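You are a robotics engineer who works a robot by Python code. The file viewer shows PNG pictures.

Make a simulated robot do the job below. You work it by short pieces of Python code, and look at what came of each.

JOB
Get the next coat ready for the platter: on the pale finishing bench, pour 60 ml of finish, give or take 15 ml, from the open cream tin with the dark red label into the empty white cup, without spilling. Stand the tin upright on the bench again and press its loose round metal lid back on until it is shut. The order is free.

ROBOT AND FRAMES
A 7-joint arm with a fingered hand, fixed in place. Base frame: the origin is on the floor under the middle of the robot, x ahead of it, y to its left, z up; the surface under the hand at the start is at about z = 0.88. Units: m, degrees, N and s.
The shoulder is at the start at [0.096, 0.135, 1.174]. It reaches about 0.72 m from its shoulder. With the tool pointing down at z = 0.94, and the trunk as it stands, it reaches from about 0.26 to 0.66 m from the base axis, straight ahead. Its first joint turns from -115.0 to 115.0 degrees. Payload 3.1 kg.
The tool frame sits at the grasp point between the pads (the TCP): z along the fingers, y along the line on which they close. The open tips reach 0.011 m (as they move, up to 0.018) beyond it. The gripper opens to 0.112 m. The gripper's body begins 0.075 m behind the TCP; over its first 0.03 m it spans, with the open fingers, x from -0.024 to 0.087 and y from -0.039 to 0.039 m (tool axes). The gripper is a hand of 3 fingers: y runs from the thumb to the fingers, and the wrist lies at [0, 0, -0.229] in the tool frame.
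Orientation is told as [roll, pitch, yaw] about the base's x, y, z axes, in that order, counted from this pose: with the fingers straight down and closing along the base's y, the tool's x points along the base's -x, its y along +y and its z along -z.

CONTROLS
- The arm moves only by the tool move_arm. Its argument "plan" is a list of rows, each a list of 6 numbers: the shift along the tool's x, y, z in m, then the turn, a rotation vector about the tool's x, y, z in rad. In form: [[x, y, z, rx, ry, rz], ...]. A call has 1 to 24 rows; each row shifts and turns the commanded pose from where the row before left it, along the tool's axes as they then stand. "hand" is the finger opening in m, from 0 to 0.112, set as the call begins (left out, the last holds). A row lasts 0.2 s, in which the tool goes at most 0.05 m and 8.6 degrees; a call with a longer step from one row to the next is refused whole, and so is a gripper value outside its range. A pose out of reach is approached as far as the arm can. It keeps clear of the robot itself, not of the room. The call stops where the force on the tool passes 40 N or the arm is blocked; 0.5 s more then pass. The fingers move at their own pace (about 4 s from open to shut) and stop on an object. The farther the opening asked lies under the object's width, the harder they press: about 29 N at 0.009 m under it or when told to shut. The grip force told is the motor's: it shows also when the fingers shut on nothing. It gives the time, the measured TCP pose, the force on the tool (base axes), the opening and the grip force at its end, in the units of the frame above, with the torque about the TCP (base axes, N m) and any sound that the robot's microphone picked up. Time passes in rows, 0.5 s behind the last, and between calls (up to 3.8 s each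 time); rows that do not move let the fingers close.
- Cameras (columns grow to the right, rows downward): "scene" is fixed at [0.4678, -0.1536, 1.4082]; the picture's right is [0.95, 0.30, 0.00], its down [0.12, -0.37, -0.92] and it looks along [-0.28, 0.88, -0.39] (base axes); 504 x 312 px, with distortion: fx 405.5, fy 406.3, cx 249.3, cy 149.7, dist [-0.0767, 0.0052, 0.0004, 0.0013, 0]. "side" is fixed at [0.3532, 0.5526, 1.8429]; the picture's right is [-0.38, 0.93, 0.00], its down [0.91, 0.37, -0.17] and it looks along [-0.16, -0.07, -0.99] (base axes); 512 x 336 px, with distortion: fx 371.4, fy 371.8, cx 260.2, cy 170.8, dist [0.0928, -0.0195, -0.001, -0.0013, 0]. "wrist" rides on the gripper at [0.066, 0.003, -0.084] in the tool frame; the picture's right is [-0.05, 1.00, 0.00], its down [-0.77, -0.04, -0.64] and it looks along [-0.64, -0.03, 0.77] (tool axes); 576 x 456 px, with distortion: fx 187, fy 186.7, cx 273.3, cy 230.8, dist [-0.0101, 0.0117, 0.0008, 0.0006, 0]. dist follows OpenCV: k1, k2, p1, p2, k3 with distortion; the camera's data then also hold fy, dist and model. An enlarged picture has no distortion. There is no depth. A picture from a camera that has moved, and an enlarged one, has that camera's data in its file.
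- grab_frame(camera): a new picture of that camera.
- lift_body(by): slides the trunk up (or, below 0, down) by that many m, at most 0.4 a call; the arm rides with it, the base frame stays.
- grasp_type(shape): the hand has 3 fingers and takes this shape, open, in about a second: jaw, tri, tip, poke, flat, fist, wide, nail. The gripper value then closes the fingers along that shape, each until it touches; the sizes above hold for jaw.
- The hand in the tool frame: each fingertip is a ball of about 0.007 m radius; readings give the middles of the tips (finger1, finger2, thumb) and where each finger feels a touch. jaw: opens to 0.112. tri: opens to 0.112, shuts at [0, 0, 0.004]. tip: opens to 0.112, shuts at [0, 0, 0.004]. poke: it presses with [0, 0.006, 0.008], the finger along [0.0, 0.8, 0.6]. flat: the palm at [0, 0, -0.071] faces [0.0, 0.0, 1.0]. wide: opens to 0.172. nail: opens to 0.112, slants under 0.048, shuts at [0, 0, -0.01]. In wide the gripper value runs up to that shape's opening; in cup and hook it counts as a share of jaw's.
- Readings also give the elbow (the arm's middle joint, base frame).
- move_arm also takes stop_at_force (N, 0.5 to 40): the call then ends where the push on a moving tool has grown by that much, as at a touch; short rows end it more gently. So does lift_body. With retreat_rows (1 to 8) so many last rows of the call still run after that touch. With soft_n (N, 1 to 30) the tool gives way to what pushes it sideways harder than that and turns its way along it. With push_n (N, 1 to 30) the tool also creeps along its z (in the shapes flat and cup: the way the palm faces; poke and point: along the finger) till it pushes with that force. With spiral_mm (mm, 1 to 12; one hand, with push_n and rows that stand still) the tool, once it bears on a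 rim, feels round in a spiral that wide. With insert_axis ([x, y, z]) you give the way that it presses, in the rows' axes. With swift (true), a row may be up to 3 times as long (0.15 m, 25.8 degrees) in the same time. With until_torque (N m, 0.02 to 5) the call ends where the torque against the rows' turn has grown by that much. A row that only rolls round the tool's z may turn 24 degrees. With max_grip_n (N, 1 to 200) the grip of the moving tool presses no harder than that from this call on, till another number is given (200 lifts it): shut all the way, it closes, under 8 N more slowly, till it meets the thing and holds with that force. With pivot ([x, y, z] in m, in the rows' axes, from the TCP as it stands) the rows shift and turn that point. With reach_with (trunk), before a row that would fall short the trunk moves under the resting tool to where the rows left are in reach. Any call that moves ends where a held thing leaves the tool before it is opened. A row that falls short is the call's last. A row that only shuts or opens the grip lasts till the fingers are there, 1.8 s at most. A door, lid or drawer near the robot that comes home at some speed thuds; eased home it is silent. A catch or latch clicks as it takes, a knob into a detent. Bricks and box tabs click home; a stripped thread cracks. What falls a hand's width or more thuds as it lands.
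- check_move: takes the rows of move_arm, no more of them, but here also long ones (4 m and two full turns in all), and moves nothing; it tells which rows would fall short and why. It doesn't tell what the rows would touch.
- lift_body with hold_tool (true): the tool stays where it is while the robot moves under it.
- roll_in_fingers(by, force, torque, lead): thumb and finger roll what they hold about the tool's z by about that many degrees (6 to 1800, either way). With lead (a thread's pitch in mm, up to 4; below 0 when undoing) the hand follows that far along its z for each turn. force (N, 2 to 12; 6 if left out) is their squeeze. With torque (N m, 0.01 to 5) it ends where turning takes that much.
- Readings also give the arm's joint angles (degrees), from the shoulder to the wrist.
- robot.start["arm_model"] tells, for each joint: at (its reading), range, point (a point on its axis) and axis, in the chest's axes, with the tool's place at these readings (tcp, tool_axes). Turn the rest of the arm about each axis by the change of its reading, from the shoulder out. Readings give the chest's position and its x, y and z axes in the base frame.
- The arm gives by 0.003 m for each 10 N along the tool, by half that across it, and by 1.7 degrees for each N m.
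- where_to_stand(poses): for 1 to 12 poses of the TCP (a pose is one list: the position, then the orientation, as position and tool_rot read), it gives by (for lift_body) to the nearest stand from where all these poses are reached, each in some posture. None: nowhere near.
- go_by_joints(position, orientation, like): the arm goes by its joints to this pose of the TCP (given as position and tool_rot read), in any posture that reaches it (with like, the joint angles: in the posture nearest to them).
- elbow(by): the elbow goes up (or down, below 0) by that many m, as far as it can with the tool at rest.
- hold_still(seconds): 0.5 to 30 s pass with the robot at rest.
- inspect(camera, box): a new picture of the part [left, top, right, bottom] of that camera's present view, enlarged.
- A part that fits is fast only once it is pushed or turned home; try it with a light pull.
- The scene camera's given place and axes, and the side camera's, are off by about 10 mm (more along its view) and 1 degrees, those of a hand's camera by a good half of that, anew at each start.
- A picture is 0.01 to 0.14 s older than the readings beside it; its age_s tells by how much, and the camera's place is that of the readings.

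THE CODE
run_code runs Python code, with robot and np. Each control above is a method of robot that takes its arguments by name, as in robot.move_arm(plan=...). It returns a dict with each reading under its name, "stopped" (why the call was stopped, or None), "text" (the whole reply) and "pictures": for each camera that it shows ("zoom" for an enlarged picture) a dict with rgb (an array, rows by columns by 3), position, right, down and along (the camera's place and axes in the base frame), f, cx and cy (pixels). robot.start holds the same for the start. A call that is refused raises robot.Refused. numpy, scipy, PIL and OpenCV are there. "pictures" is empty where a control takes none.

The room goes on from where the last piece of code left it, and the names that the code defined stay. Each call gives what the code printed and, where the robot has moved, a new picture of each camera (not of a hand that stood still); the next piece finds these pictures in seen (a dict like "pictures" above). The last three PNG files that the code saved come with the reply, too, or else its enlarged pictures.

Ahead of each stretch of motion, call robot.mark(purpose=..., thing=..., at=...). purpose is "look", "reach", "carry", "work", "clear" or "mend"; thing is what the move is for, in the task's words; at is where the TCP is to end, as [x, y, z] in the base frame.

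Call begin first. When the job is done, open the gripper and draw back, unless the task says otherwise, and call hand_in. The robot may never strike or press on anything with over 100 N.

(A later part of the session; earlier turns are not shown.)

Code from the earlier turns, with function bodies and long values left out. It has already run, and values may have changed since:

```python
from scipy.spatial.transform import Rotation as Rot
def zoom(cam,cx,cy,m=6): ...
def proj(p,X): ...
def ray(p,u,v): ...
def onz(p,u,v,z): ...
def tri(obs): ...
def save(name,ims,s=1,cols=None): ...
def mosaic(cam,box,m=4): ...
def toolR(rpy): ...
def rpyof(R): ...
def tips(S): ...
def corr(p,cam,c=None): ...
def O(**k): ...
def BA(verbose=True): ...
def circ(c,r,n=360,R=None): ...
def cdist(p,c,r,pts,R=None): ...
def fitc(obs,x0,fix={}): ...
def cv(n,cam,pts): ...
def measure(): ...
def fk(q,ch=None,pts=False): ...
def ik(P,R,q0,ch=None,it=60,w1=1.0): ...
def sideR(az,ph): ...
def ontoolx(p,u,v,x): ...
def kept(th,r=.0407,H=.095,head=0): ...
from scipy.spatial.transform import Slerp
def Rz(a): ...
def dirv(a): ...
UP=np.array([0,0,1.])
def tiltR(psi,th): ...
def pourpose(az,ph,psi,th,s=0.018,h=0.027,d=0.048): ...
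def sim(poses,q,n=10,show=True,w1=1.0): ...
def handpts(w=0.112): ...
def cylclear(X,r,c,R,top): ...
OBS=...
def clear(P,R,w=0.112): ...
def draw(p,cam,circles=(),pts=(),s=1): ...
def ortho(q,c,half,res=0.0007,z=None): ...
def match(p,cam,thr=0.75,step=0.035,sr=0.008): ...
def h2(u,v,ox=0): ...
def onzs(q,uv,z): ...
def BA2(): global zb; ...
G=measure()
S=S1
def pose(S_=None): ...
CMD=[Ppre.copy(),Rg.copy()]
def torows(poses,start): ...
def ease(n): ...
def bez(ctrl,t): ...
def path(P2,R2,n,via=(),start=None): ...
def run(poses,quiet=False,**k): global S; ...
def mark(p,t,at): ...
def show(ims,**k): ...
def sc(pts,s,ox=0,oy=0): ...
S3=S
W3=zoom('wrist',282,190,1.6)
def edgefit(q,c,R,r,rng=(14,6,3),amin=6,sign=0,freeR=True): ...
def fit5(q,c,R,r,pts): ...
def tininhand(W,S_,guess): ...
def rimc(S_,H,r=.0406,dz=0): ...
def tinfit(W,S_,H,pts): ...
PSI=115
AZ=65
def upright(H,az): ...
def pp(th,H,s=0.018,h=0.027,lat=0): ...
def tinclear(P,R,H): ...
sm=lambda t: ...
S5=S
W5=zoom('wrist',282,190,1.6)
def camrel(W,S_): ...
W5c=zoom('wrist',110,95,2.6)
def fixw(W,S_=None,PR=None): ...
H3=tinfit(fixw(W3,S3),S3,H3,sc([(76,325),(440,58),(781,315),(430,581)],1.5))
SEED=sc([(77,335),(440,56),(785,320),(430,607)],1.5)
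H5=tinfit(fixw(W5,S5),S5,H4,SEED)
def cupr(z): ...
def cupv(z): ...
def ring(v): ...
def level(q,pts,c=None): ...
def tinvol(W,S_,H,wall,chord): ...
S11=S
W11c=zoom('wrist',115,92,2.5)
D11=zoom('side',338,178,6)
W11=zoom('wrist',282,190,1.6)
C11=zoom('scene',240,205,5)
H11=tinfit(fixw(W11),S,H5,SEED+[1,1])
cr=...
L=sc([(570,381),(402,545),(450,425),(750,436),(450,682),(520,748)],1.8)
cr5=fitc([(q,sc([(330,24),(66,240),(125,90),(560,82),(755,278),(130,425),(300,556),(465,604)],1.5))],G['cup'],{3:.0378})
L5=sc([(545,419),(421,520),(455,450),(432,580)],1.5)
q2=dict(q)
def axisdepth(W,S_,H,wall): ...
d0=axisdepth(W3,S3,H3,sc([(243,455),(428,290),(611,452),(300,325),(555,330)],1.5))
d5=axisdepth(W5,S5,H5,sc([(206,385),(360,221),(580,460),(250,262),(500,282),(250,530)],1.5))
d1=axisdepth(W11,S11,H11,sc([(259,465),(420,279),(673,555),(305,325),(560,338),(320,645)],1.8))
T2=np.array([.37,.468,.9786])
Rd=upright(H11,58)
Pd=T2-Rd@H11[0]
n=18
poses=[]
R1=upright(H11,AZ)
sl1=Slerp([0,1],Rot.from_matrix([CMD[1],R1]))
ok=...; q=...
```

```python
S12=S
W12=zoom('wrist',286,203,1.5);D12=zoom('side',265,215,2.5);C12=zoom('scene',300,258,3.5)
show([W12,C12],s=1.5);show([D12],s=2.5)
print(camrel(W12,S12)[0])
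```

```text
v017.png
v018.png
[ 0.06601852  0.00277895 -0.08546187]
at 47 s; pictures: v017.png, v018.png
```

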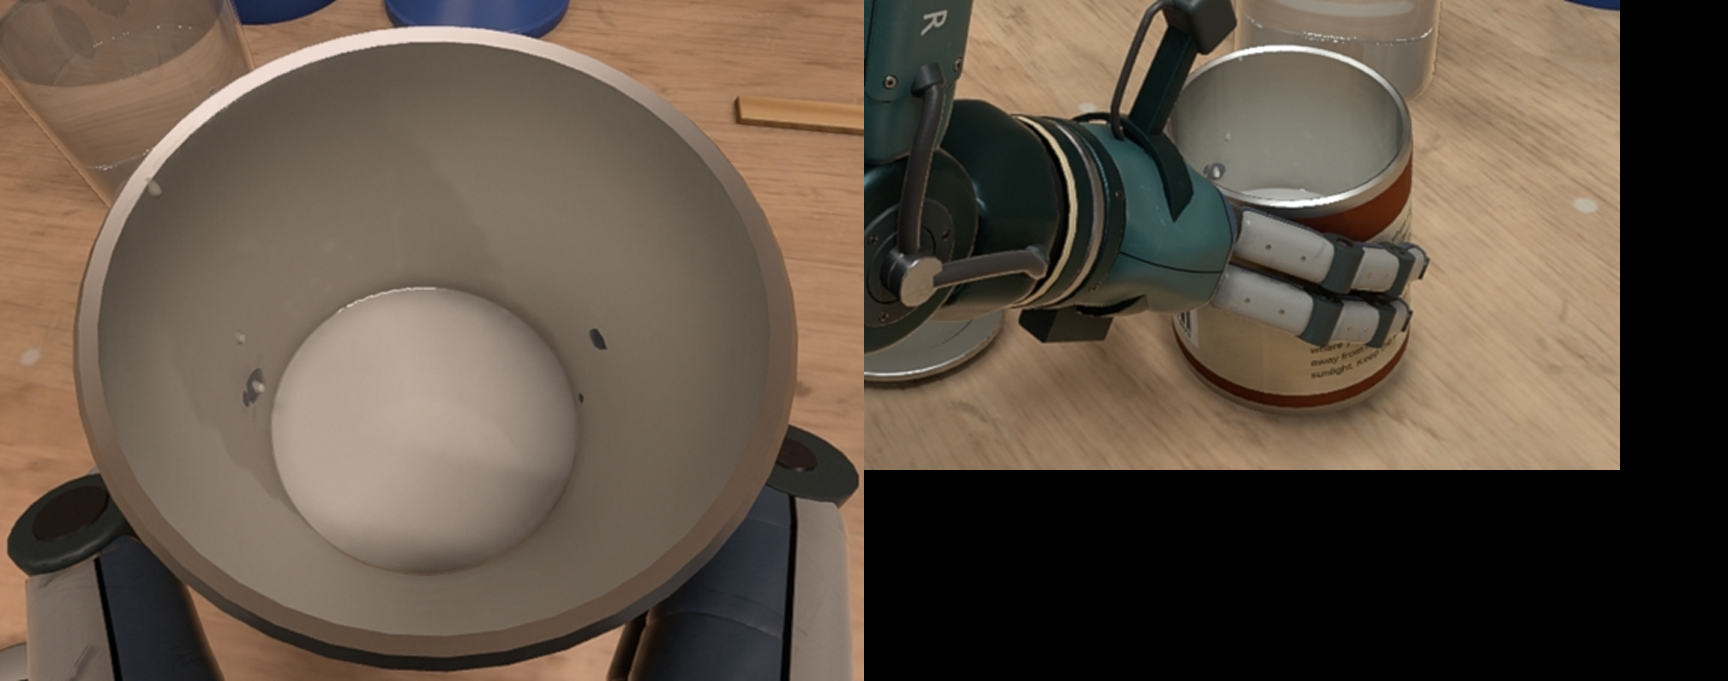

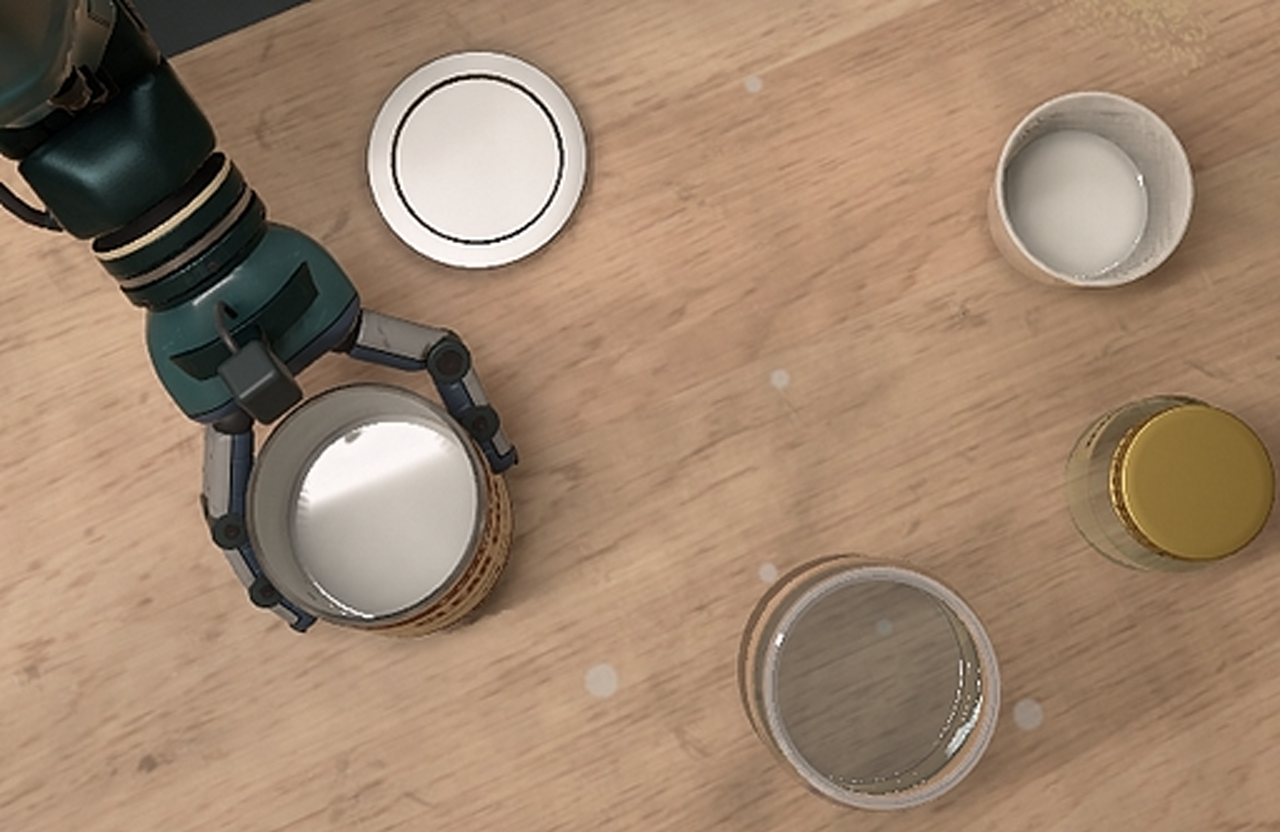

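```python
H12=tinfit(fixw(W12),S,H11,sc([(97,345),(440,41),(769,335),(435,635),(200,132),(670,545)],1.5))
P,R=pose();print('low point',circ(P+R@(H12[0]-.0989*H12[1][:,2]),.0435,72,R@H12[1])[:,2].min())
d2=axisdepth(W12,S12,H12,sc([(271,430),(428,287),(579,425),(425,574)],1.5));print(np.pi*.0406**2*(d2-d0)*1e6)
show([draw(fixw(W12),'wrist',[rimc(S,H12)],[],1.5),draw(C12,'scene',[rimc(S,H12,.0438),rimc(S,H12,.0438,-.098)],[],1.5)])
```

```text
rim in tool [ 39.    2.3 -28.8] axis pitch/roll [33.47  0.01] world [0.3702 0.4625 0.9818] tilt 5.87 az -121.8 116 0.22
low point 0.8789815301281908
[63.  62.7 61.7 66.9]
70.3886167036268
v019.png
at 47 s; pictures: v019.png
```

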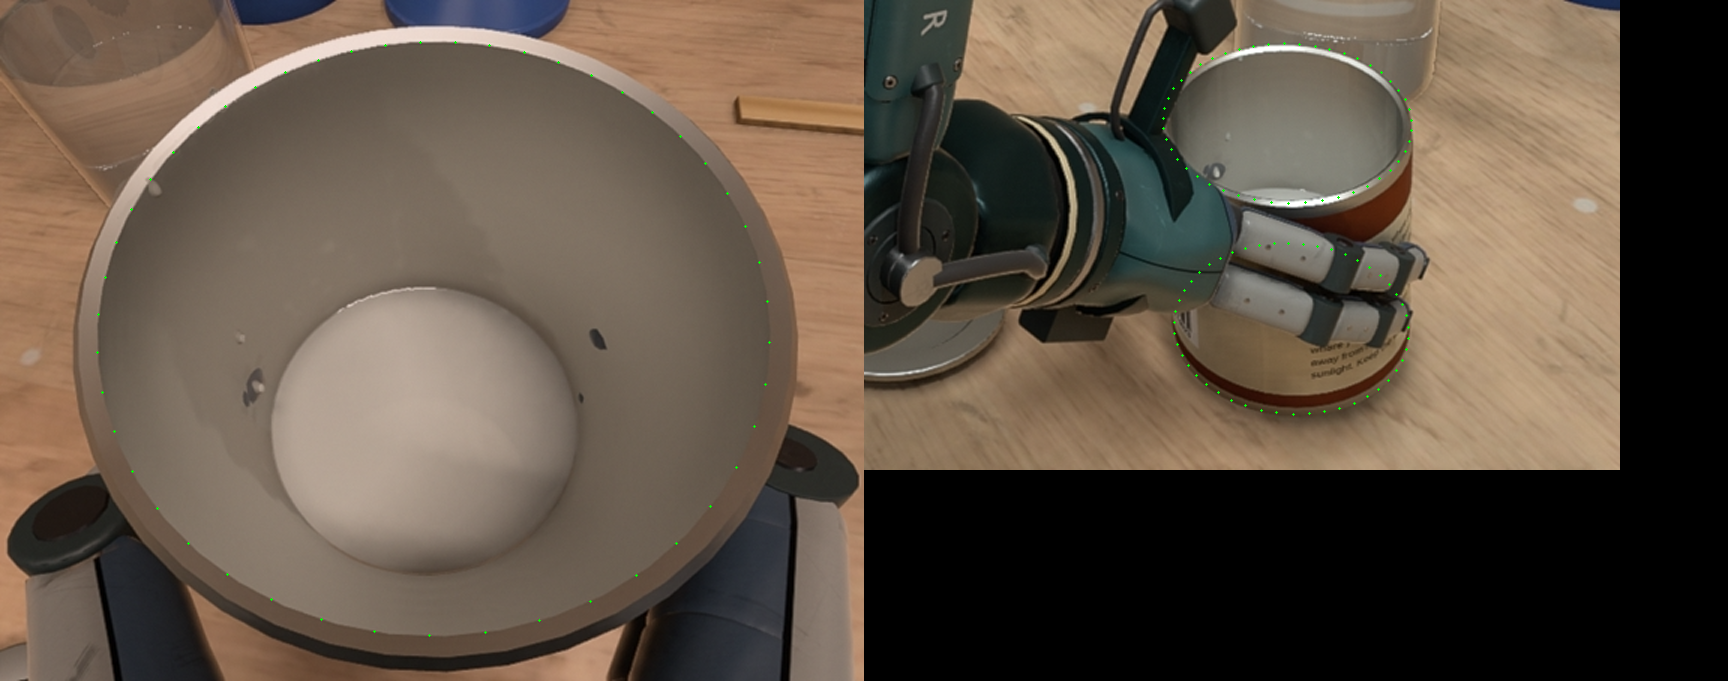

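```python
B=circ(P+R@(H12[0]-.0989*H12[1][:,2]),.0435,360,R@H12[1]);piv=B[B[:,2].argmin()]
a=R@H12[1][:,2];v=np.cross(a,UP);v=v/np.linalg.norm(v)*np.arccos(a[2])
off=CMD[0]-P
poses=[(piv+Rot.from_rotvec(v*t).apply(P-piv)+off+[0,0,.0004*t],Rot.from_rotvec(v*t).as_matrix()@CMD[1]) for t in ease(6)]
mark('carry','open cream tin with the dark red label',poses[-1][0])
run(poses,stop_at_force=6)
W13=zoom('wrist',286,203,1.5);C13=zoom('scene',300,258,3.5)
H13=tinfit(fixw(W13),S,H12,sc([(97,345),(440,41),(769,335),(435,635),(200,132),(670,545)],1.5))
show([draw(fixw(W13),'wrist',[rimc(S,H13)],[],1.5),draw(C13,'scene',[rimc(S,H13,.0438),rimc(S,H13,.0438,-.098)],[],1.5)])
```

```text
clock: 49.5
position: [0.3734, 0.4739, 0.9296]
tool_rot: [0.1, 57.0, -121.7]
wrist_force: [1.1, -0.2, 0.2]
ft_torque: [-0.08, -0.03, 0.0]
grip_width: 0.0815
grip_force: 23.9
shape: jaw
fingertips: [[0.0096, 0.049, 0.0051], [-0.0097, 0.0514, 0.0035], [-0.0005, -0.044, 0.0042]]
touch: [[0.0096, 0.046, -0.0008], [-0.009, 0.047, 0.005], [-0.0001, -0.0398, -0.0013]]
joint angles: [-56.8, 2.0, 59.5, 125.6, -3.1, -62.2, 89.7]
elbow: [0.2644, 0.2976, 1.2865]
joints allow a turn about the tool's z of: [80.0, -260.0]
trunk travel left (down, up): [-0.771, 0.219]
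chest position: [0.0012, 0.0049, 1.1944]
chest axes: [[1.0, 0.0, -0.0008], [0.0, 1.0, -0.0035], [0.0008, 0.0035, 1.0]]
stopped None err mm [ 1.2 -0.6 -1.2] deg [ 0.16 -0.08  0.21]
rim in tool [ 39.4   2.3 -28.4] axis pitch/roll [32.87 -0.04] world [0.3741 0.4707 0.9781] tilt 0.16 az 95.6 113 0.21
v020.png
at 50 s; pictures: scene, wrist, side, v020.png
```

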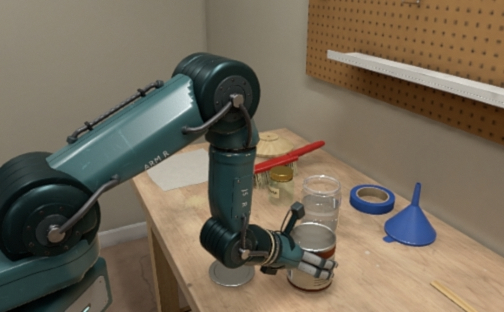

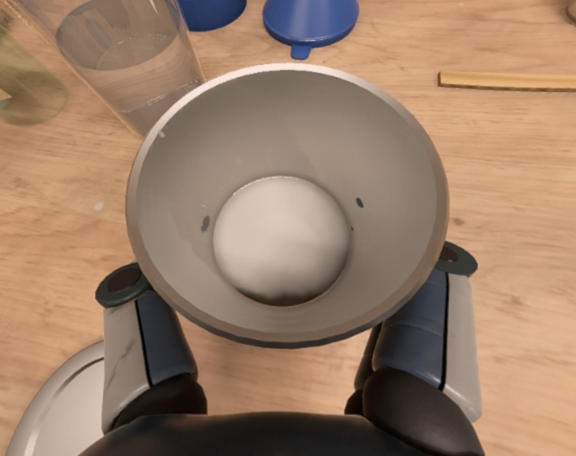

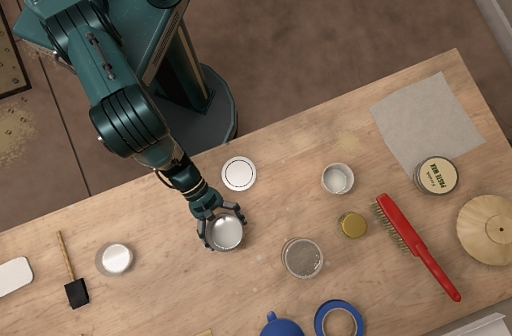

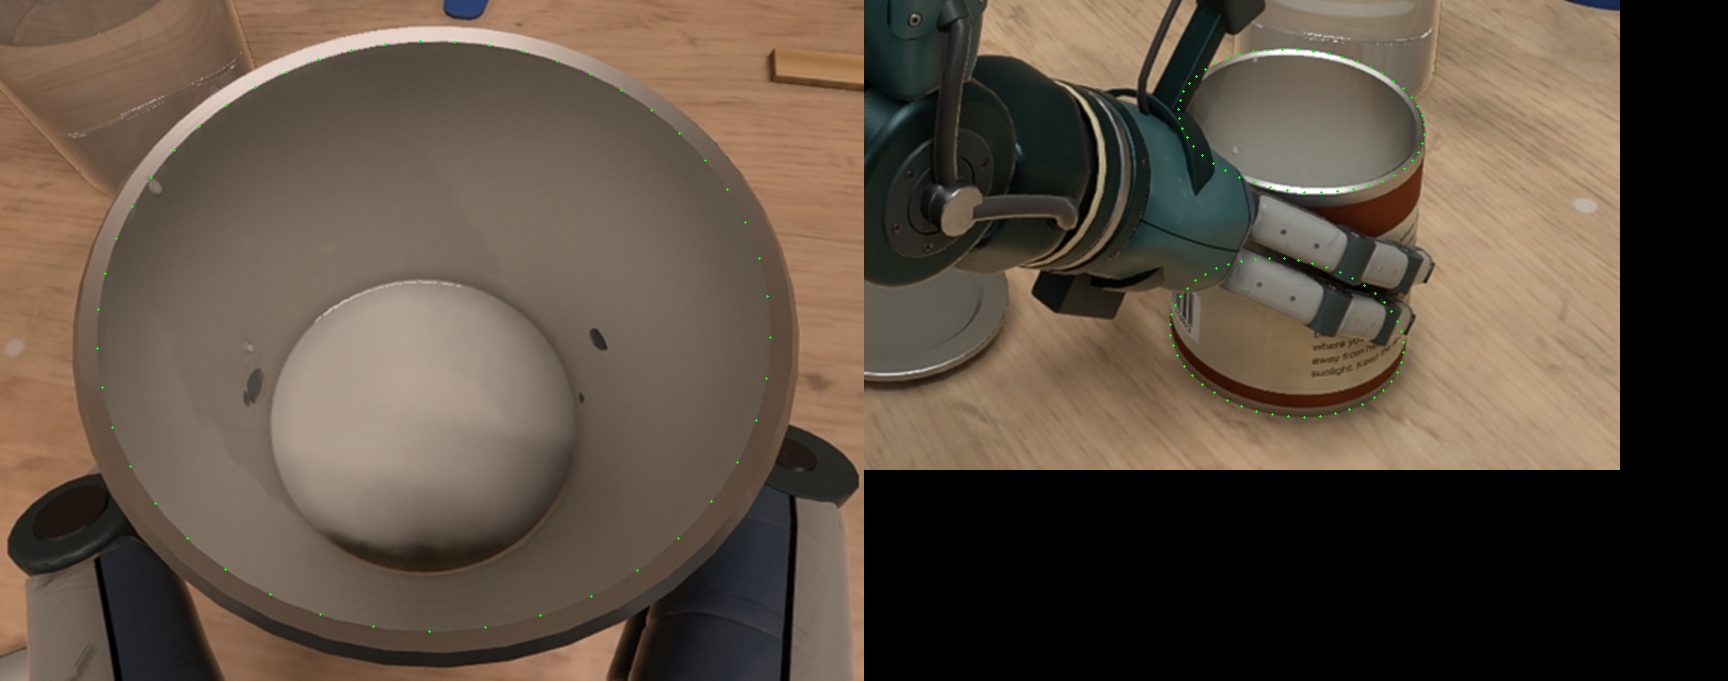

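```python
TIN2=np.array([.3741,.4707,.9784]);OBS['tin']=(TIN2,.044,.98)
Pc=CMD[0]-0.035*dirv(58)+0.085*UP;Rc=sideR(60,45)
mark('clear','open cream tin with the dark red label',Pc)
run([tuple(CMD)],hand=0.112,quiet=True);print(S['grip_width'])
poses=path(Pc,Rc,7,via=[CMD[0]-0.025*dirv(58)+0.035*UP])
print([clear(P,R)['tin'] for P,R in poses])
if S['grip_width']>0.108: run(poses)
LID=G['lid'][:3].copy();Rl=sideR(48,90);Pl=np.r_[LID[:2],0.95]
q0=np.array(S['joint angles']);ql,e=ik(Pl,Rl,[-69,0,30,100,0,50,110]);print(ql.round(),e)
for t in np.linspace(0,1,9):
    P,R=fk(q0+(ql-q0)*t);print(P.round(3),clear(P,R))
```

```text
stopped None err mm [ 0.8 -0.6 -1.1] deg [ 0.16 -0.08  0.01]
0.1107
[-0.004, -0.002, 0.001, 0.007, 0.013, 0.021, 0.025]
clock: 52.9
position: [0.3548, 0.4443, 1.0145]
tool_rot: [0.0, 45.0, -120.0]
wrist_force: [1.4, -0.3, 0.8]
ft_torque: [-0.03, -0.01, 0.0]
grip_width: 0.1108
grip_force: 0.0
shape: jaw
fingertips: [[0.0098, 0.0624, 0.0042], [-0.0103, 0.0635, 0.004], [-0.001, -0.0641, 0.003]]
joint angles: [-54.5, -0.2, 27.1, 137.6, -7.9, -30.0, 93.1]
elbow: [0.2209, 0.2231, 1.3883]
joints allow a turn about the tool's z of: [80.0, -290.0]
trunk travel left (down, up): [-0.771, 0.219]
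chest position: [0.0016, 0.0039, 1.1944]
chest axes: [[1.0, 0.0, -0.0008], [0.0, 1.0, -0.0032], [0.0008, 0.0032, 1.0]]
stopped None err mm [ 1.1 -0.5 -1.3] deg [ 0. -0.  0.]
[-69.   0.  40. 107.   0.  33. 111.] 4.206129289020382e-06
[0.354 0.441 1.016] {'tin': 0.028, 'glass': 0.137, 'gold': 0.233, 'cup': 0.207, 'clear': 0.157, 'bench': 0.118}
[0.343 0.445 1.001] {'tin': 0.013, 'glass': 0.134, 'gold': 0.224, 'cup': 0.193, 'clear': 0.164, 'bench': 0.101}
[0.33  0.447 0.987] {'tin': -0.001, 'glass': 0.136, 'gold': 0.217, 'cup': 0.18, 'clear': 0.173, 'bench': 0.087}
[0.316 0.449 0.975] {'tin': -0.006, 'glass': 0.14, 'gold': 0.213, 'cup': 0.17, 'clear': 0.183, 'bench': 0.076}
[0.3   0.449 0.966] {'tin': -0.001, 'glass': 0.146, 'gold': 0.211, 'cup': 0.16, 'clear': 0.195, 'bench': 0.066}
[0.283 0.448 0.958] {'tin': 0.009, 'glass': 0.137, 'gold': 0.211, 'cup': 0.153, 'clear': 0.207, 'bench': 0.06}
[0.265 0.445 0.953] {'tin': 0.024, 'glass': 0.13, 'gold': 0.214, 'cup': 0.147, 'clear': 0.219, 'bench': 0.056}
[0.246 0.442 0.95 ] {'tin': 0.042, 'glass': 0.126, 'gold': 0.216, 'cup': 0.145, 'clear': 0.232, 'bench': 0.056}
[0.227 0.438 0.95 ] {'tin': 0.062, 'glass': 0.126, 'gold': 0.209, 'cup': 0.145, 'clear': 0.246, 'bench': 0.057}
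at 53 s; pictures: scene, wrist, side
```

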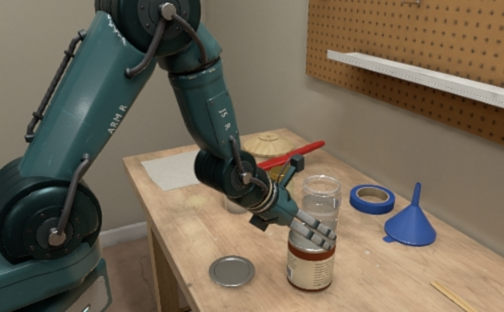

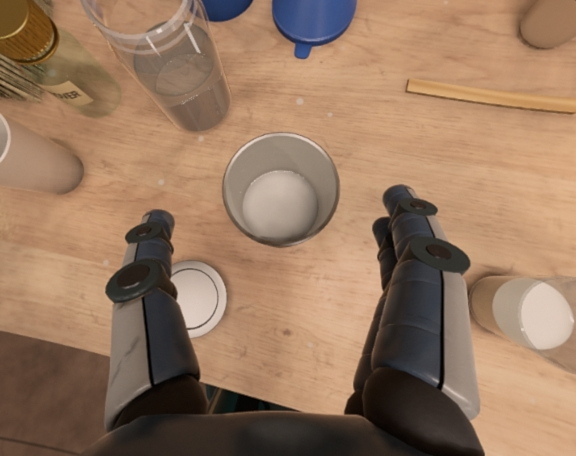

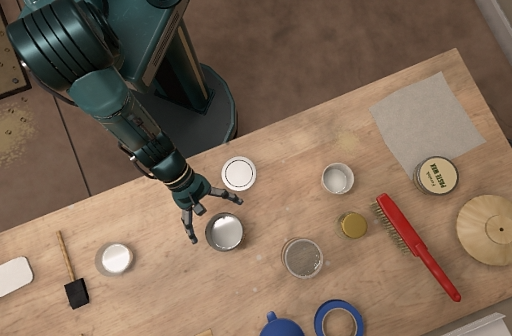

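```python
S14=S;W14=zoom('wrist',281,190,3.2);D14=zoom('side',224,231,6)
for p,c in[(fixw(W14),'wrist'),(W14,'wrist'),(D14,'side')]:
    c_,R_,n,e=edgefit(corr(p,c),TIN2,np.eye(3),.0438,rng=(6,3,2),amin=3,freeR=False);q=corr(p,c)
    print(c,c_.round(4),onz(q,*proj(q,c_)[0],.9784).round(4),n,e)
show([draw(fixw(W14),'wrist',[np.r_[TIN2,.0438]],[],1.5),draw(D14,'side',[np.r_[TIN2,.0438]],[],1.8)])
Pl=np.r_[LID[:2],1.03];ql,e=ik(Pl,Rl,[-69,0,30,100,0,50,110]);print(ql.round())
cl=[clear(*fk(q0+(ql-q0)*t))['tin'] for t in np.linspace(0,1,13)];print(cl)
if min(cl)>0.018:
    mark('reach','loose round metal lid',np.r_[LID[:2],.892])
    S=robot.go_by_joints(position=[float(v) for v in Pl],orientation=[float(v) for v in rpyof(Rl)],like=[float(v) for v in ql]);CMD[:]=[Pl.copy(),Rl.copy()];print(S['text'])
```

```text
wrist [0.3735 0.4701 0.9778] [0.3734 0.4699 0.9784] 93 0.18
wrist [0.374  0.4717 0.9768] [0.3737 0.4712 0.9784] 107 0.5
side [0.3737 0.471  0.9825] [0.3738 0.4707 0.9784] 110 0.21
v021.png
[-69.   0.  28. 105.   0.  48. 111.]
[0.028, 0.02, 0.014, 0.01, 0.009, 0.007, 0.008, 0.011, 0.019, 0.03, 0.043, 0.058, 0.075]
at 53 s; pictures: v021.png
```

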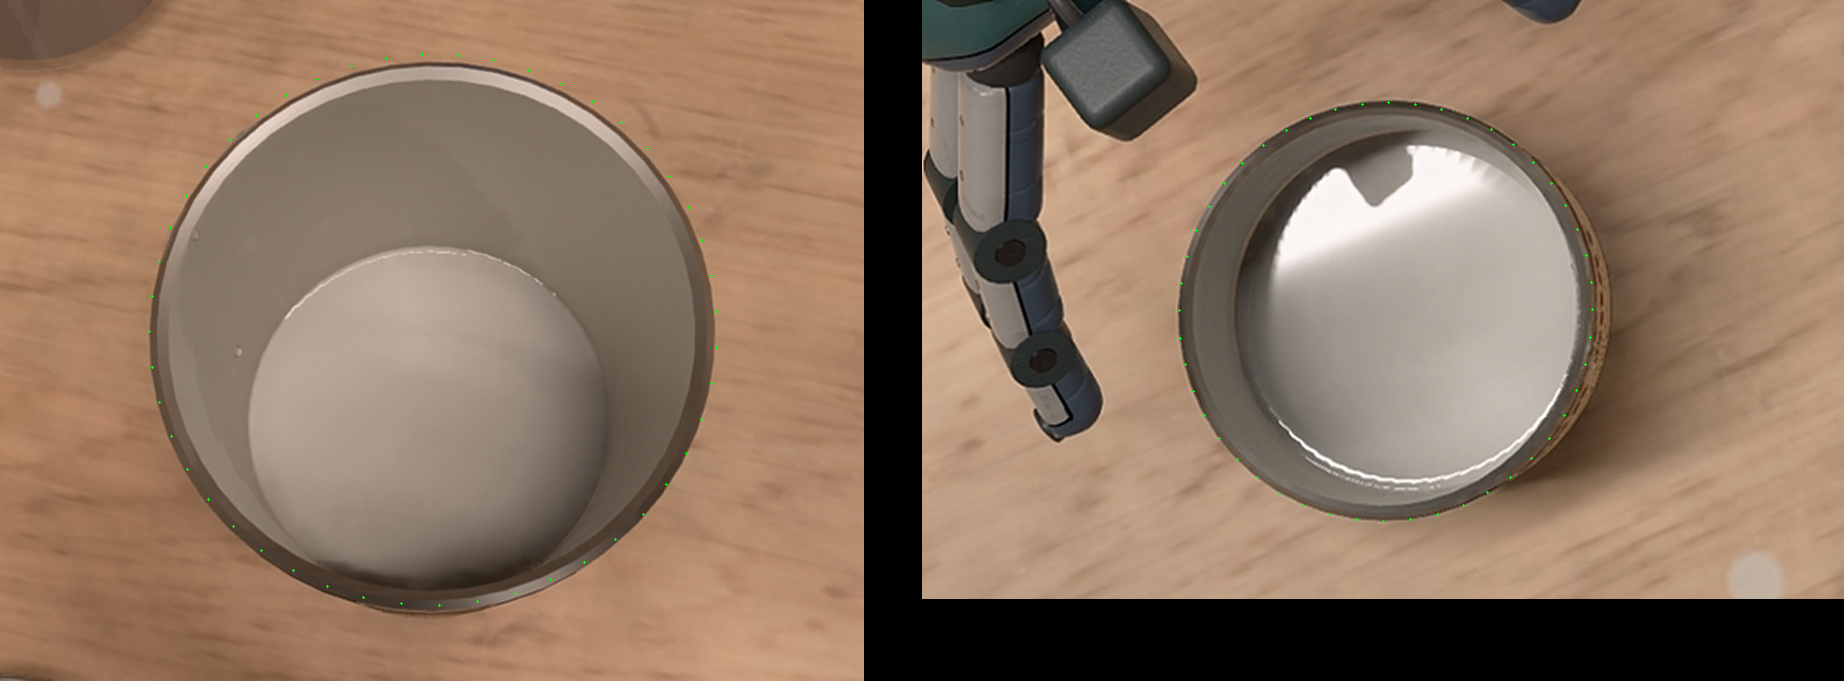

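```python
TIN2=np.array([.3737,.4706,.9784])
Pl=np.r_[LID[:2],1.065];ql,e=ik(Pl,Rl,[-69,0,30,100,0,50,110]);print(ql.round())
cl=[clear(*fk(q0+(ql-q0)*t))['tin'] for t in np.linspace(0,1,13)];print(cl)
if min(cl)>0.016:
    mark('reach','loose round metal lid',np.r_[LID[:2],.892])
    S=robot.go_by_joints(position=[float(v) for v in Pl],orientation=[float(v) for v in rpyof(Rl)],like=[float(v) for v in ql]);CMD[:]=[Pl.copy(),Rl.copy()];print(S['text'])
    if not S['stopped']:
        run(path(np.r_[LID[:2],.915],Rl,9),hand=0.106)
        S15=S;W15=zoom('wrist',278,170,2);C15=zoom('scene',232,255,4)
        show([draw(fixw(W15),'wrist',[G['lid'],G['lid_ring']],tips(S),1.5),draw(C15,'scene',[G['lid']],tips(S),1.8)])
```

```text
[-69.   0.  23. 101.   0.  55. 111.]
[0.028, 0.021, 0.016, 0.013, 0.013, 0.016, 0.021, 0.027, 0.035, 0.046, 0.061, 0.079, 0.098]
at 53 s; pictures: none, as the robot has not moved
```

```python
for az in (40,48,70):
  for back in (0,.02,.04):
    for z in (1.03,1.06):
        Pl=np.r_[LID[:2],z]-back*dirv(60);ql,e=ik(Pl,sideR(az,90),[-69,0,30,100,0,50,110])
        print(az,back,z,min(clear(*fk(q0+(ql-q0)*t))['tin'] for t in np.linspace(0,1,25)),ql.round())
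```

```text
40 0 1.03 0.007 [-70.   2.  28. 105.   0.  48. 119.]
40 0 1.06 0.012 [-70.   2.  24. 102.   0.  54. 119.]
40 0.02 1.03 0.011 [-71.   2.  24. 111.   0.  45. 119.]
40 0.02 1.06 0.016 [-71.   1.  20. 109.   0.  52. 119.]
40 0.04 1.03 0.015 [-71.   1.  20. 117.   0.  43. 120.]
40 0.04 1.06 0.02 [-71.   1.  16. 115.   0.  50. 120.]
48 0 1.03 0.007 [-69.   0.  28. 105.   0.  48. 111.]
48 0 1.06 0.012 [-69.   0.  24. 102.   0.  54. 111.]
48 0.02 1.03 0.011 [-70.   0.  24. 111.   0.  45. 112.]
48 0.02 1.06 0.016 [-70.   0.  20. 109.   0.  52. 112.]
48 0.04 1.03 0.014 [-70.  -0.  20. 117.   0.  43. 112.]
48 0.04 1.06 0.019 [-70.  -0.  16. 115.   0.  50. 112.]
70 0 1.03 0.006 [-66.  -4.  28. 104.   0.  48.  90.]
70 0 1.06 0.013 [-66.  -4.  24. 102.   0.  54.  90.]
70 0.02 1.03 0.011 [-67.  -4.  24. 111.   0.  45.  91.]
70 0.02 1.06 0.016 [-67.  -4.  20. 109.   0.  52.  91.]
70 0.04 1.03 0.015 [-67.  -4.  20. 117.   0.  43.  91.]
70 0.04 1.06 0.019 [-67.  -4.  16. 115.   0.  50.  91.]
at 53 s; pictures: none, as the robot has not moved
```

```python
Pl=np.r_[LID[:2],1.06]-.03*dirv(60);ql,e=ik(Pl,Rl,[-69,0,30,100,0,50,110])
mark('reach','loose round metal lid',np.r_[LID[:2],.892])
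S=robot.go_by_joints(position=[float(v) for v in Pl],orientation=[float(v) for v in rpyof(Rl)],like=[float(v) for v in ql]);CMD[:]=[Pl.copy(),Rl.copy()];print(S['text'])
if not S['stopped']:
    run(path(np.r_[LID[:2],.912],Rl,9,via=[np.r_[LID[:2],.98]]),hand=0.106)
    S15=S;W15=zoom('wrist',278,190,2);C15=zoom('scene',232,255,4)
    show([draw(fixw(W15),'wrist',[G['lid'],G['lid_ring']],tips(S),1.5),draw(C15,'scene',[G['lid']],tips(S),1.8)])
```

```text
clock: 55.0
position: [0.2112, 0.411, 1.0599]
tool_rot: [-0.2, 0.1, -132.1]
wrist_force: [-0.2, -0.2, -0.2]
ft_torque: [0.01, 0.0, 0.0]
grip_width: 0.1108
grip_force: 0.0
shape: jaw
fingertips: [[0.0098, 0.0624, 0.0042], [-0.0103, 0.0635, 0.004], [-0.001, -0.0641, 0.003]]
joint angles: [-69.8, 0.3, 16.3, 113.6, 0.4, 49.9, 111.3]
elbow: [0.1419, 0.2228, 1.4075]
trunk travel left (down, up): [-0.771, 0.219]
chest position: [0.0007, 0.0043, 1.1942]
chest axes: [[1.0, 0.0, -0.0001], [0.0, 1.0, -0.0035], [0.0001, 0.0035, 1.0]]
clock: 57.1
position: [0.2253, 0.4388, 0.9131]
tool_rot: [-0.2, 0.0, -132.1]
wrist_force: [0.3, 0.5, 0.5]
ft_torque: [-0.02, 0.02, 0.0]
grip_width: 0.1055
grip_force: 0.2
shape: jaw
fingertips: [[0.0101, 0.0599, 0.0039], [-0.0104, 0.0593, 0.0036], [0.0002, -0.0595, 0.0042]]
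joint angles: [-69.0, 0.0, 46.6, 107.1, 0.7, 26.1, 110.5]
elbow: [0.1804, 0.3117, 1.3314]
joints allow a turn about the tool's z of: [70.0, -290.0]
trunk travel left (down, up): [-0.771, 0.219]
chest position: [-0.0013, 0.0048, 1.1945]
chest axes: [[1.0, 0.0, -0.0002], [0.0, 1.0, -0.0039], [0.0002, 0.0039, 1.0]]
stopped None err mm [-1.3  0.9  1.1] deg [ 0.13  0.15 -0.1 ]
v022.png
at 57 s; pictures: scene, wrist, side, v022.png
```

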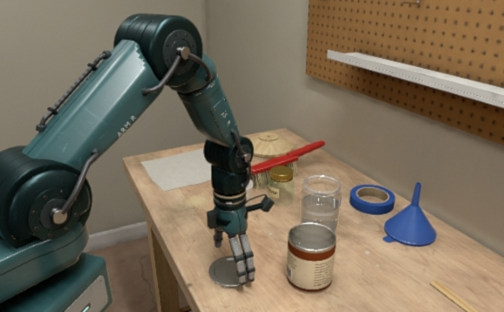

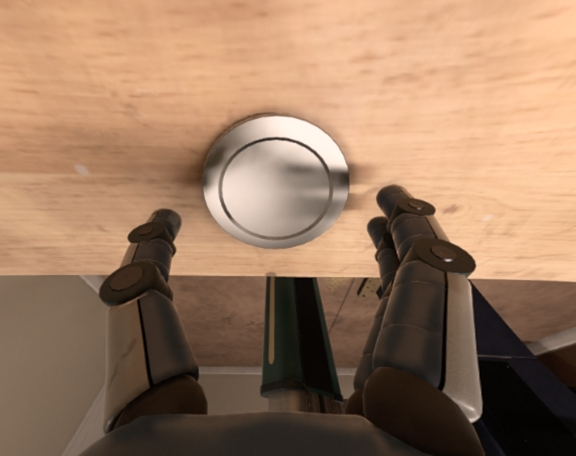

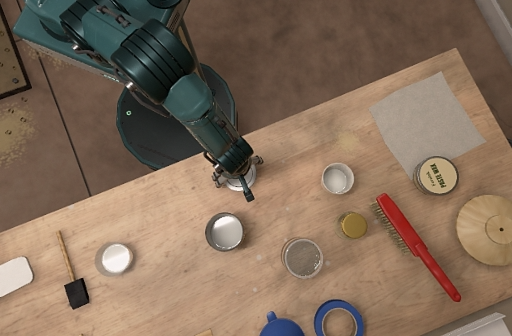

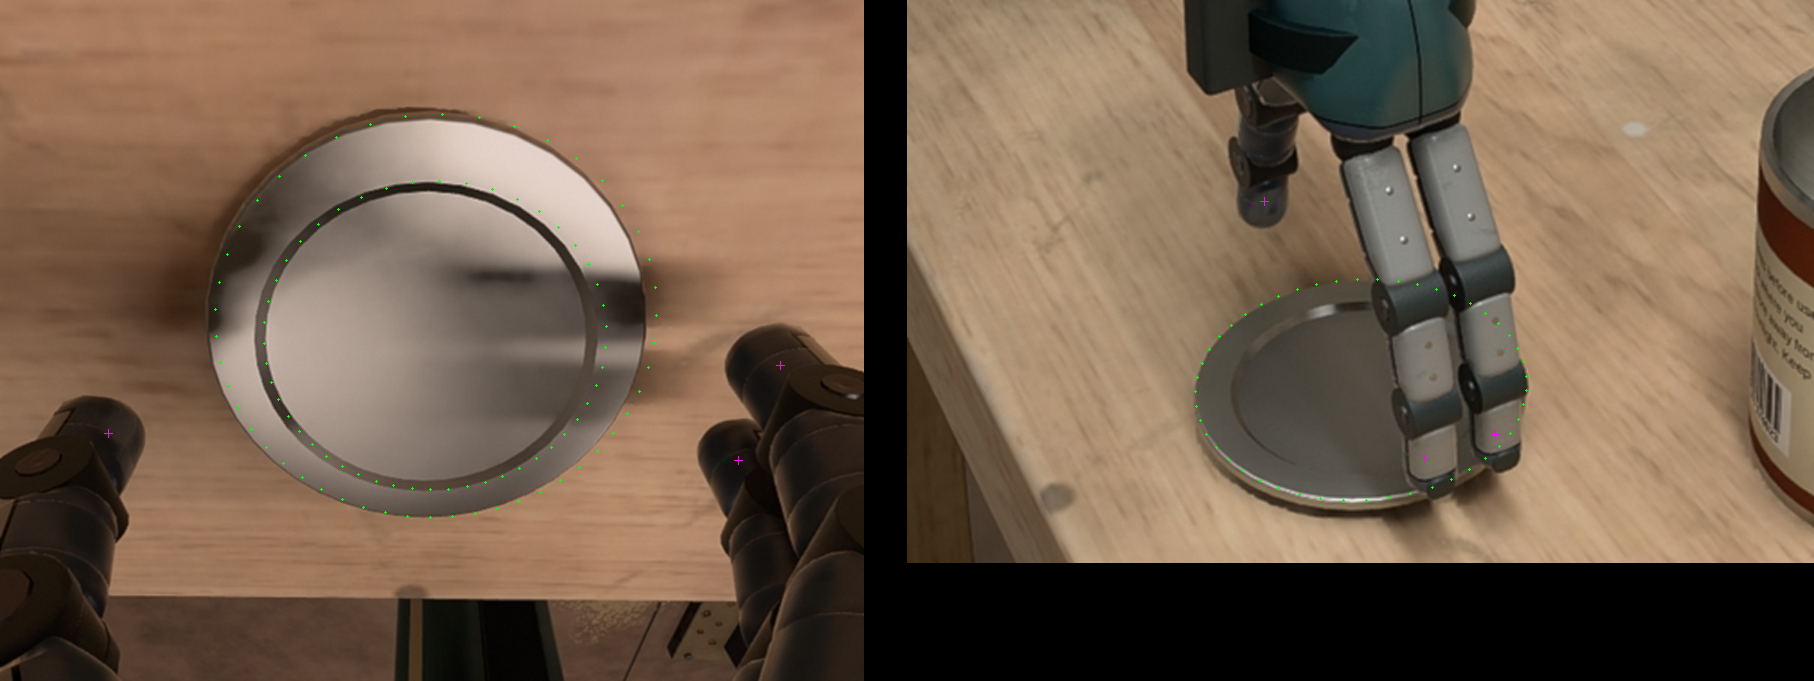

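```python
q=corr(fixw(W15,PR=tuple(CMD)),'wrist')
f=fitc([(q,sc([(207,315),(428,118),(647,315),(428,517)],1.5))],G['lid'],{3:.0457});print(f)
print(fitc([(q,sc([(255,338),(428,183),(597,338),(428,490)],1.5))],G['lid'],{3:.0358}))
mark('reach','loose round metal lid',np.r_[LID[:2],.891])
run([(np.r_[LID[:2],z],Rl) for z in (.907,.902,.898,.895,.893,.8915,.8905,.8897)],stop_at_force=3)
W16=zoom('wrist',278,215,1.8);C16=zoom('scene',232,268,6);show([W16,C16],s=1.6)
```

```text
(array([0.22634237, 0.43764876, 0.88582612, 0.0457    ]), np.float64(0.39))
(array([0.22644276, 0.43797262, 0.88626233, 0.0358    ]), np.float64(0.22))
clock: 58.9
position: [0.2255, 0.4382, 0.8907]
tool_rot: [-0.2, 0.1, -132.1]
wrist_force: [-0.7, 0.7, 0.5]
ft_torque: [-0.03, -0.03, -0.04]
grip_width: 0.1055
grip_force: 0.0
shape: jaw
fingertips: [[0.0101, 0.0599, 0.0039], [-0.0104, 0.0593, 0.0036], [0.0002, -0.0595, 0.0042]]
touch: [[0.0098, 0.0598, 0.0098], [-0.0105, 0.0597, 0.0103], -]
joint angles: [-68.9, -0.1, 50.8, 105.9, 0.6, 23.0, 110.5]
elbow: [0.1852, 0.3209, 1.317]
joints allow a turn about the tool's z of: [70.0, -290.0]
trunk travel left (down, up): [-0.771, 0.219]
chest position: [-0.0015, 0.0045, 1.1945]
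chest axes: [[1.0, 0.0, 0.0], [0.0, 1.0, -0.0037], [0.0, 0.0037, 1.0]]
stopped None err mm [-1.1  0.3  1. ] deg [ 0.21  0.08 -0.1 ]
v023.png
at 59 s; pictures: scene, wrist, side, v023.png
```

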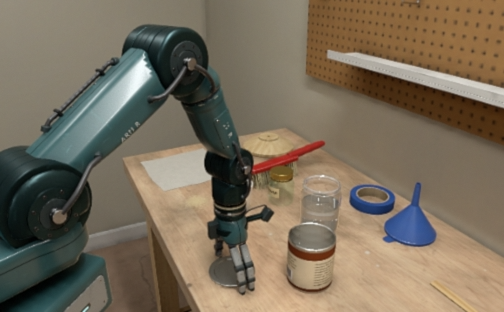

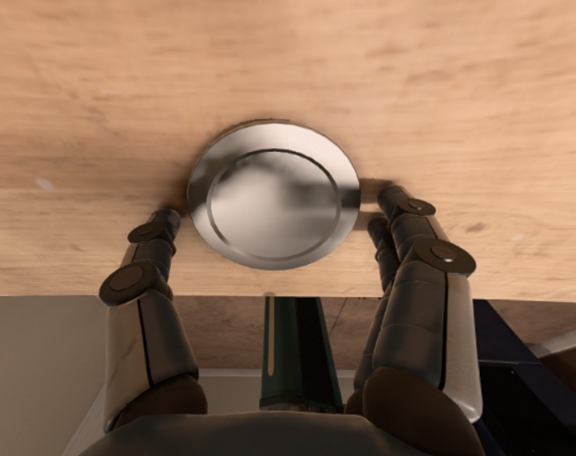

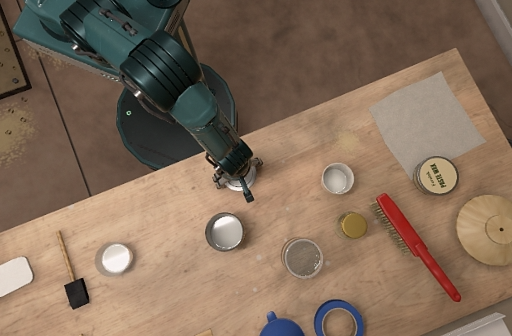

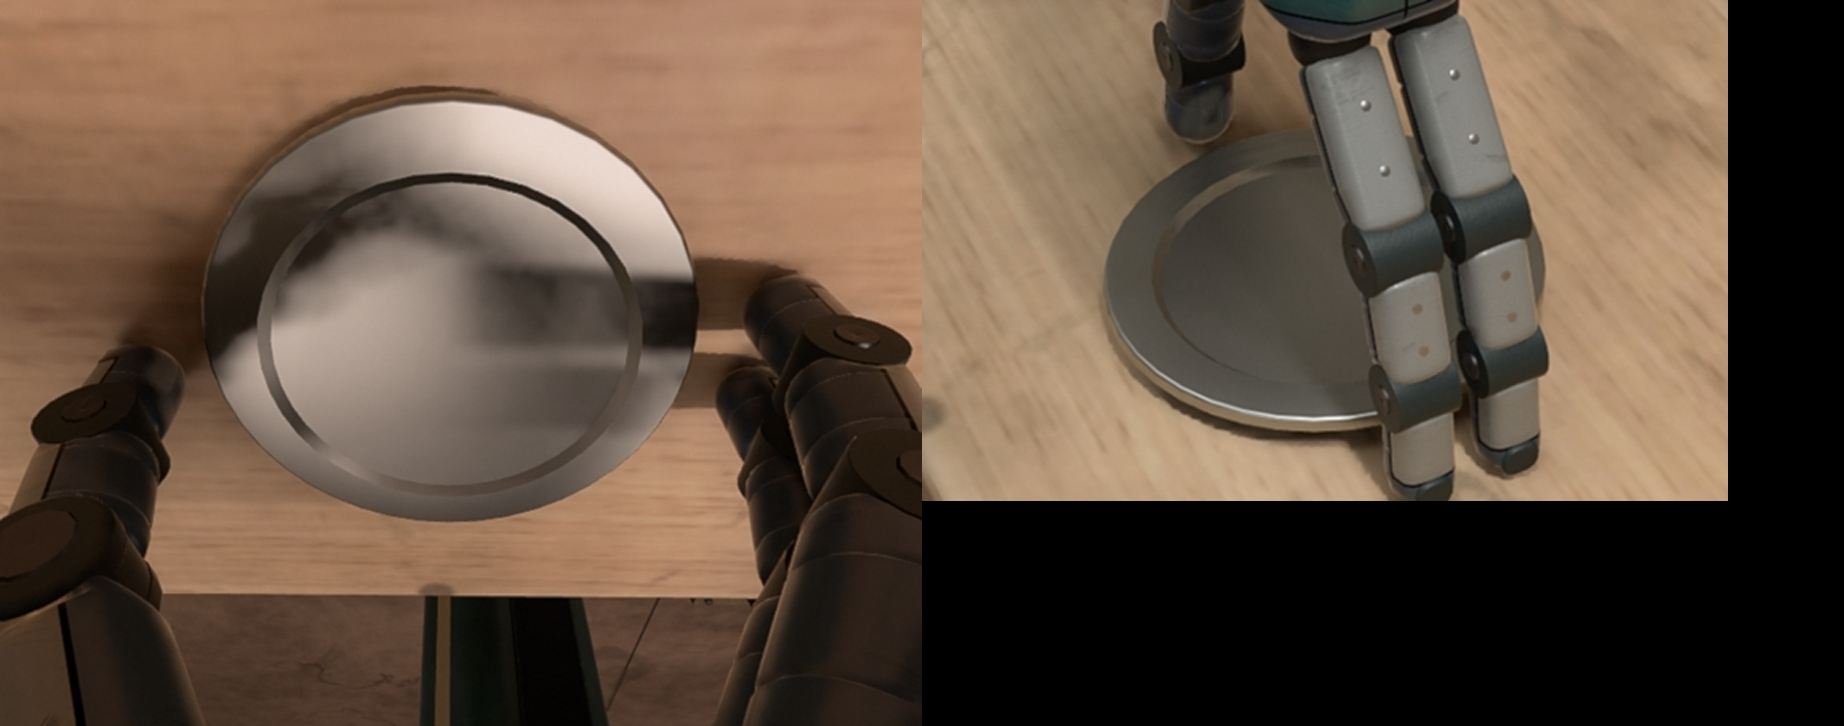

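```python
run([tuple(CMD)],hand=0.0,max_grip_n=10)
S17=S;W17=zoom('wrist',278,215,1.8);C17=zoom('scene',232,268,6);show([W17,C17],s=1.6)
```

```text
clock: 60.8
position: [0.2256, 0.4378, 0.8909]
tool_rot: [0.2, 0.1, -132.0]
wrist_force: [1.1, -1.0, 4.9]
mean force: [0.56, -0.41, 3.6]
ft_torque: [-0.11, -0.1, 0.02]
grip_width: 0.083
grip_force: 10.0
shape: jaw
fingertips: [[0.01, 0.0479, 0.0043], [-0.0099, 0.0471, 0.0045], [-0.0006, -0.0509, 0.0037]]
touch: [[0.0091, 0.0461, 0.0063], [-0.0092, 0.0458, 0.0059], [0.0002, -0.0471, 0.0038]]
joint angles: [-69.1, 0.0, 50.9, 105.7, -0.2, 23.3, 111.2]
elbow: [0.181, 0.3221, 1.3146]
joints allow a turn about the tool's z of: [70.0, -290.0]
trunk travel left (down, up): [-0.771, 0.219]
chest position: [-0.001, 0.0045, 1.1947]
chest axes: [[1.0, 0.0, 0.0], [0.0, 1.0, -0.0033], [0.0, 0.0033, 1.0]]
stopped None err mm [-1.  -0.1  1.2] deg [-0.06 -0.22 -0.  ]
v024.png
at 61 s; pictures: scene, wrist, side, v024.png
```

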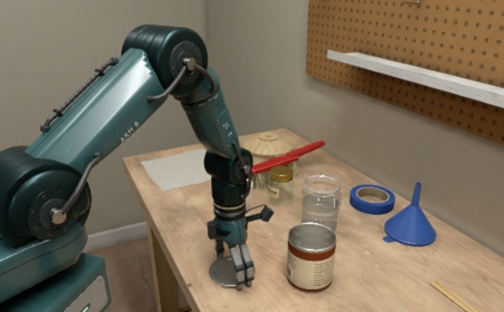

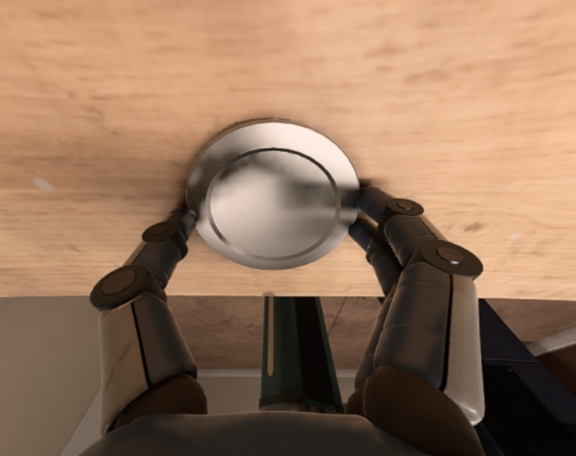

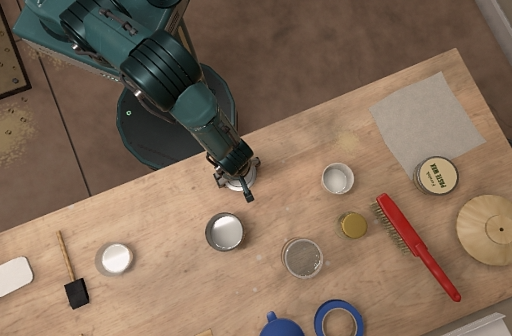

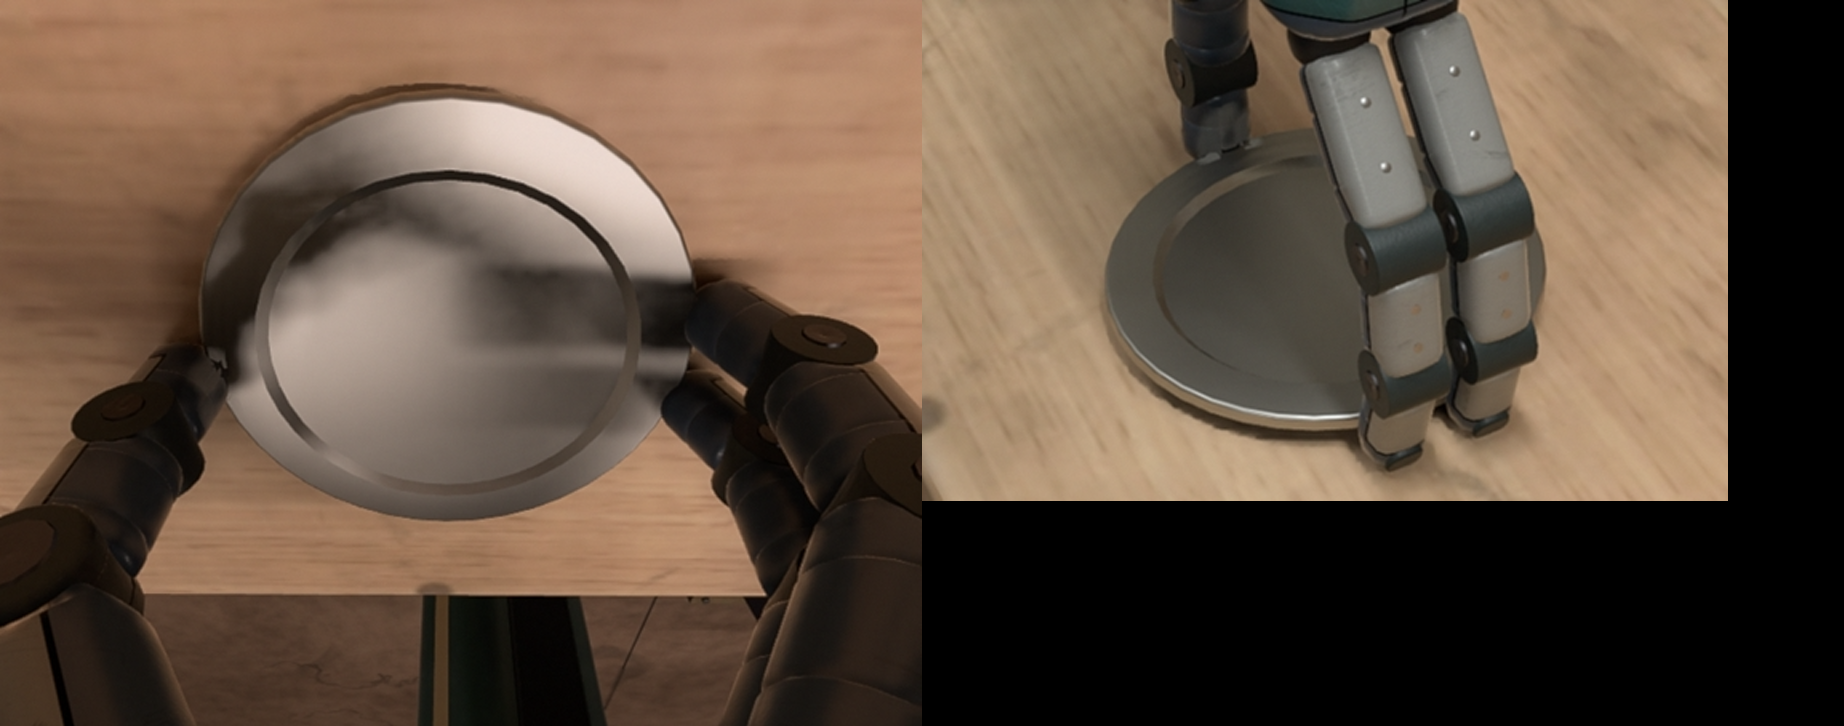

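```python
mark('carry','loose round metal lid',np.r_[TIN2[:2],.99])
run(path(CMD[0]+[0,0,.03],Rl,5))
S18=S;W18=zoom('wrist',278,215,1.8);C18=zoom('scene',232,258,6);show([W18,C18],s=1.6)
```

```text
clock: 62.2
position: [0.2263, 0.4373, 0.9196]
tool_rot: [-0.1, -0.1, -132.0]
wrist_force: [-0.5, -0.7, 0.1]
ft_torque: [-0.02, 0.04, 0.03]
grip_width: 0.0724
grip_force: 10.0
shape: jaw
fingertips: [[0.0098, 0.0427, 0.0037], [-0.0101, 0.0418, 0.0029], [0.0, -0.0476, 0.0037]]
touch: [[0.0087, 0.0384, 0.0049], [-0.0091, 0.0369, 0.0045], [0.0032, -0.0524, 0.0097]]
joint angles: [-68.9, -0.1, 45.0, 107.6, 0.4, 27.3, 110.7]
elbow: [0.1808, 0.3093, 1.334]
joints allow a turn about the tool's z of: [70.0, -290.0]
trunk travel left (down, up): [-0.771, 0.219]
chest position: [-0.0005, 0.0049, 1.1931]
chest axes: [[1.0, 0.0, -0.0002], [0.0, 1.0, -0.0039], [0.0002, 0.0039, 1.0]]
stopped None err mm [-0.3 -0.6 -0.1] deg [-0.01  0.14 -0.  ]
v025.png
at 62 s; pictures: scene, wrist, side, v025.png
```

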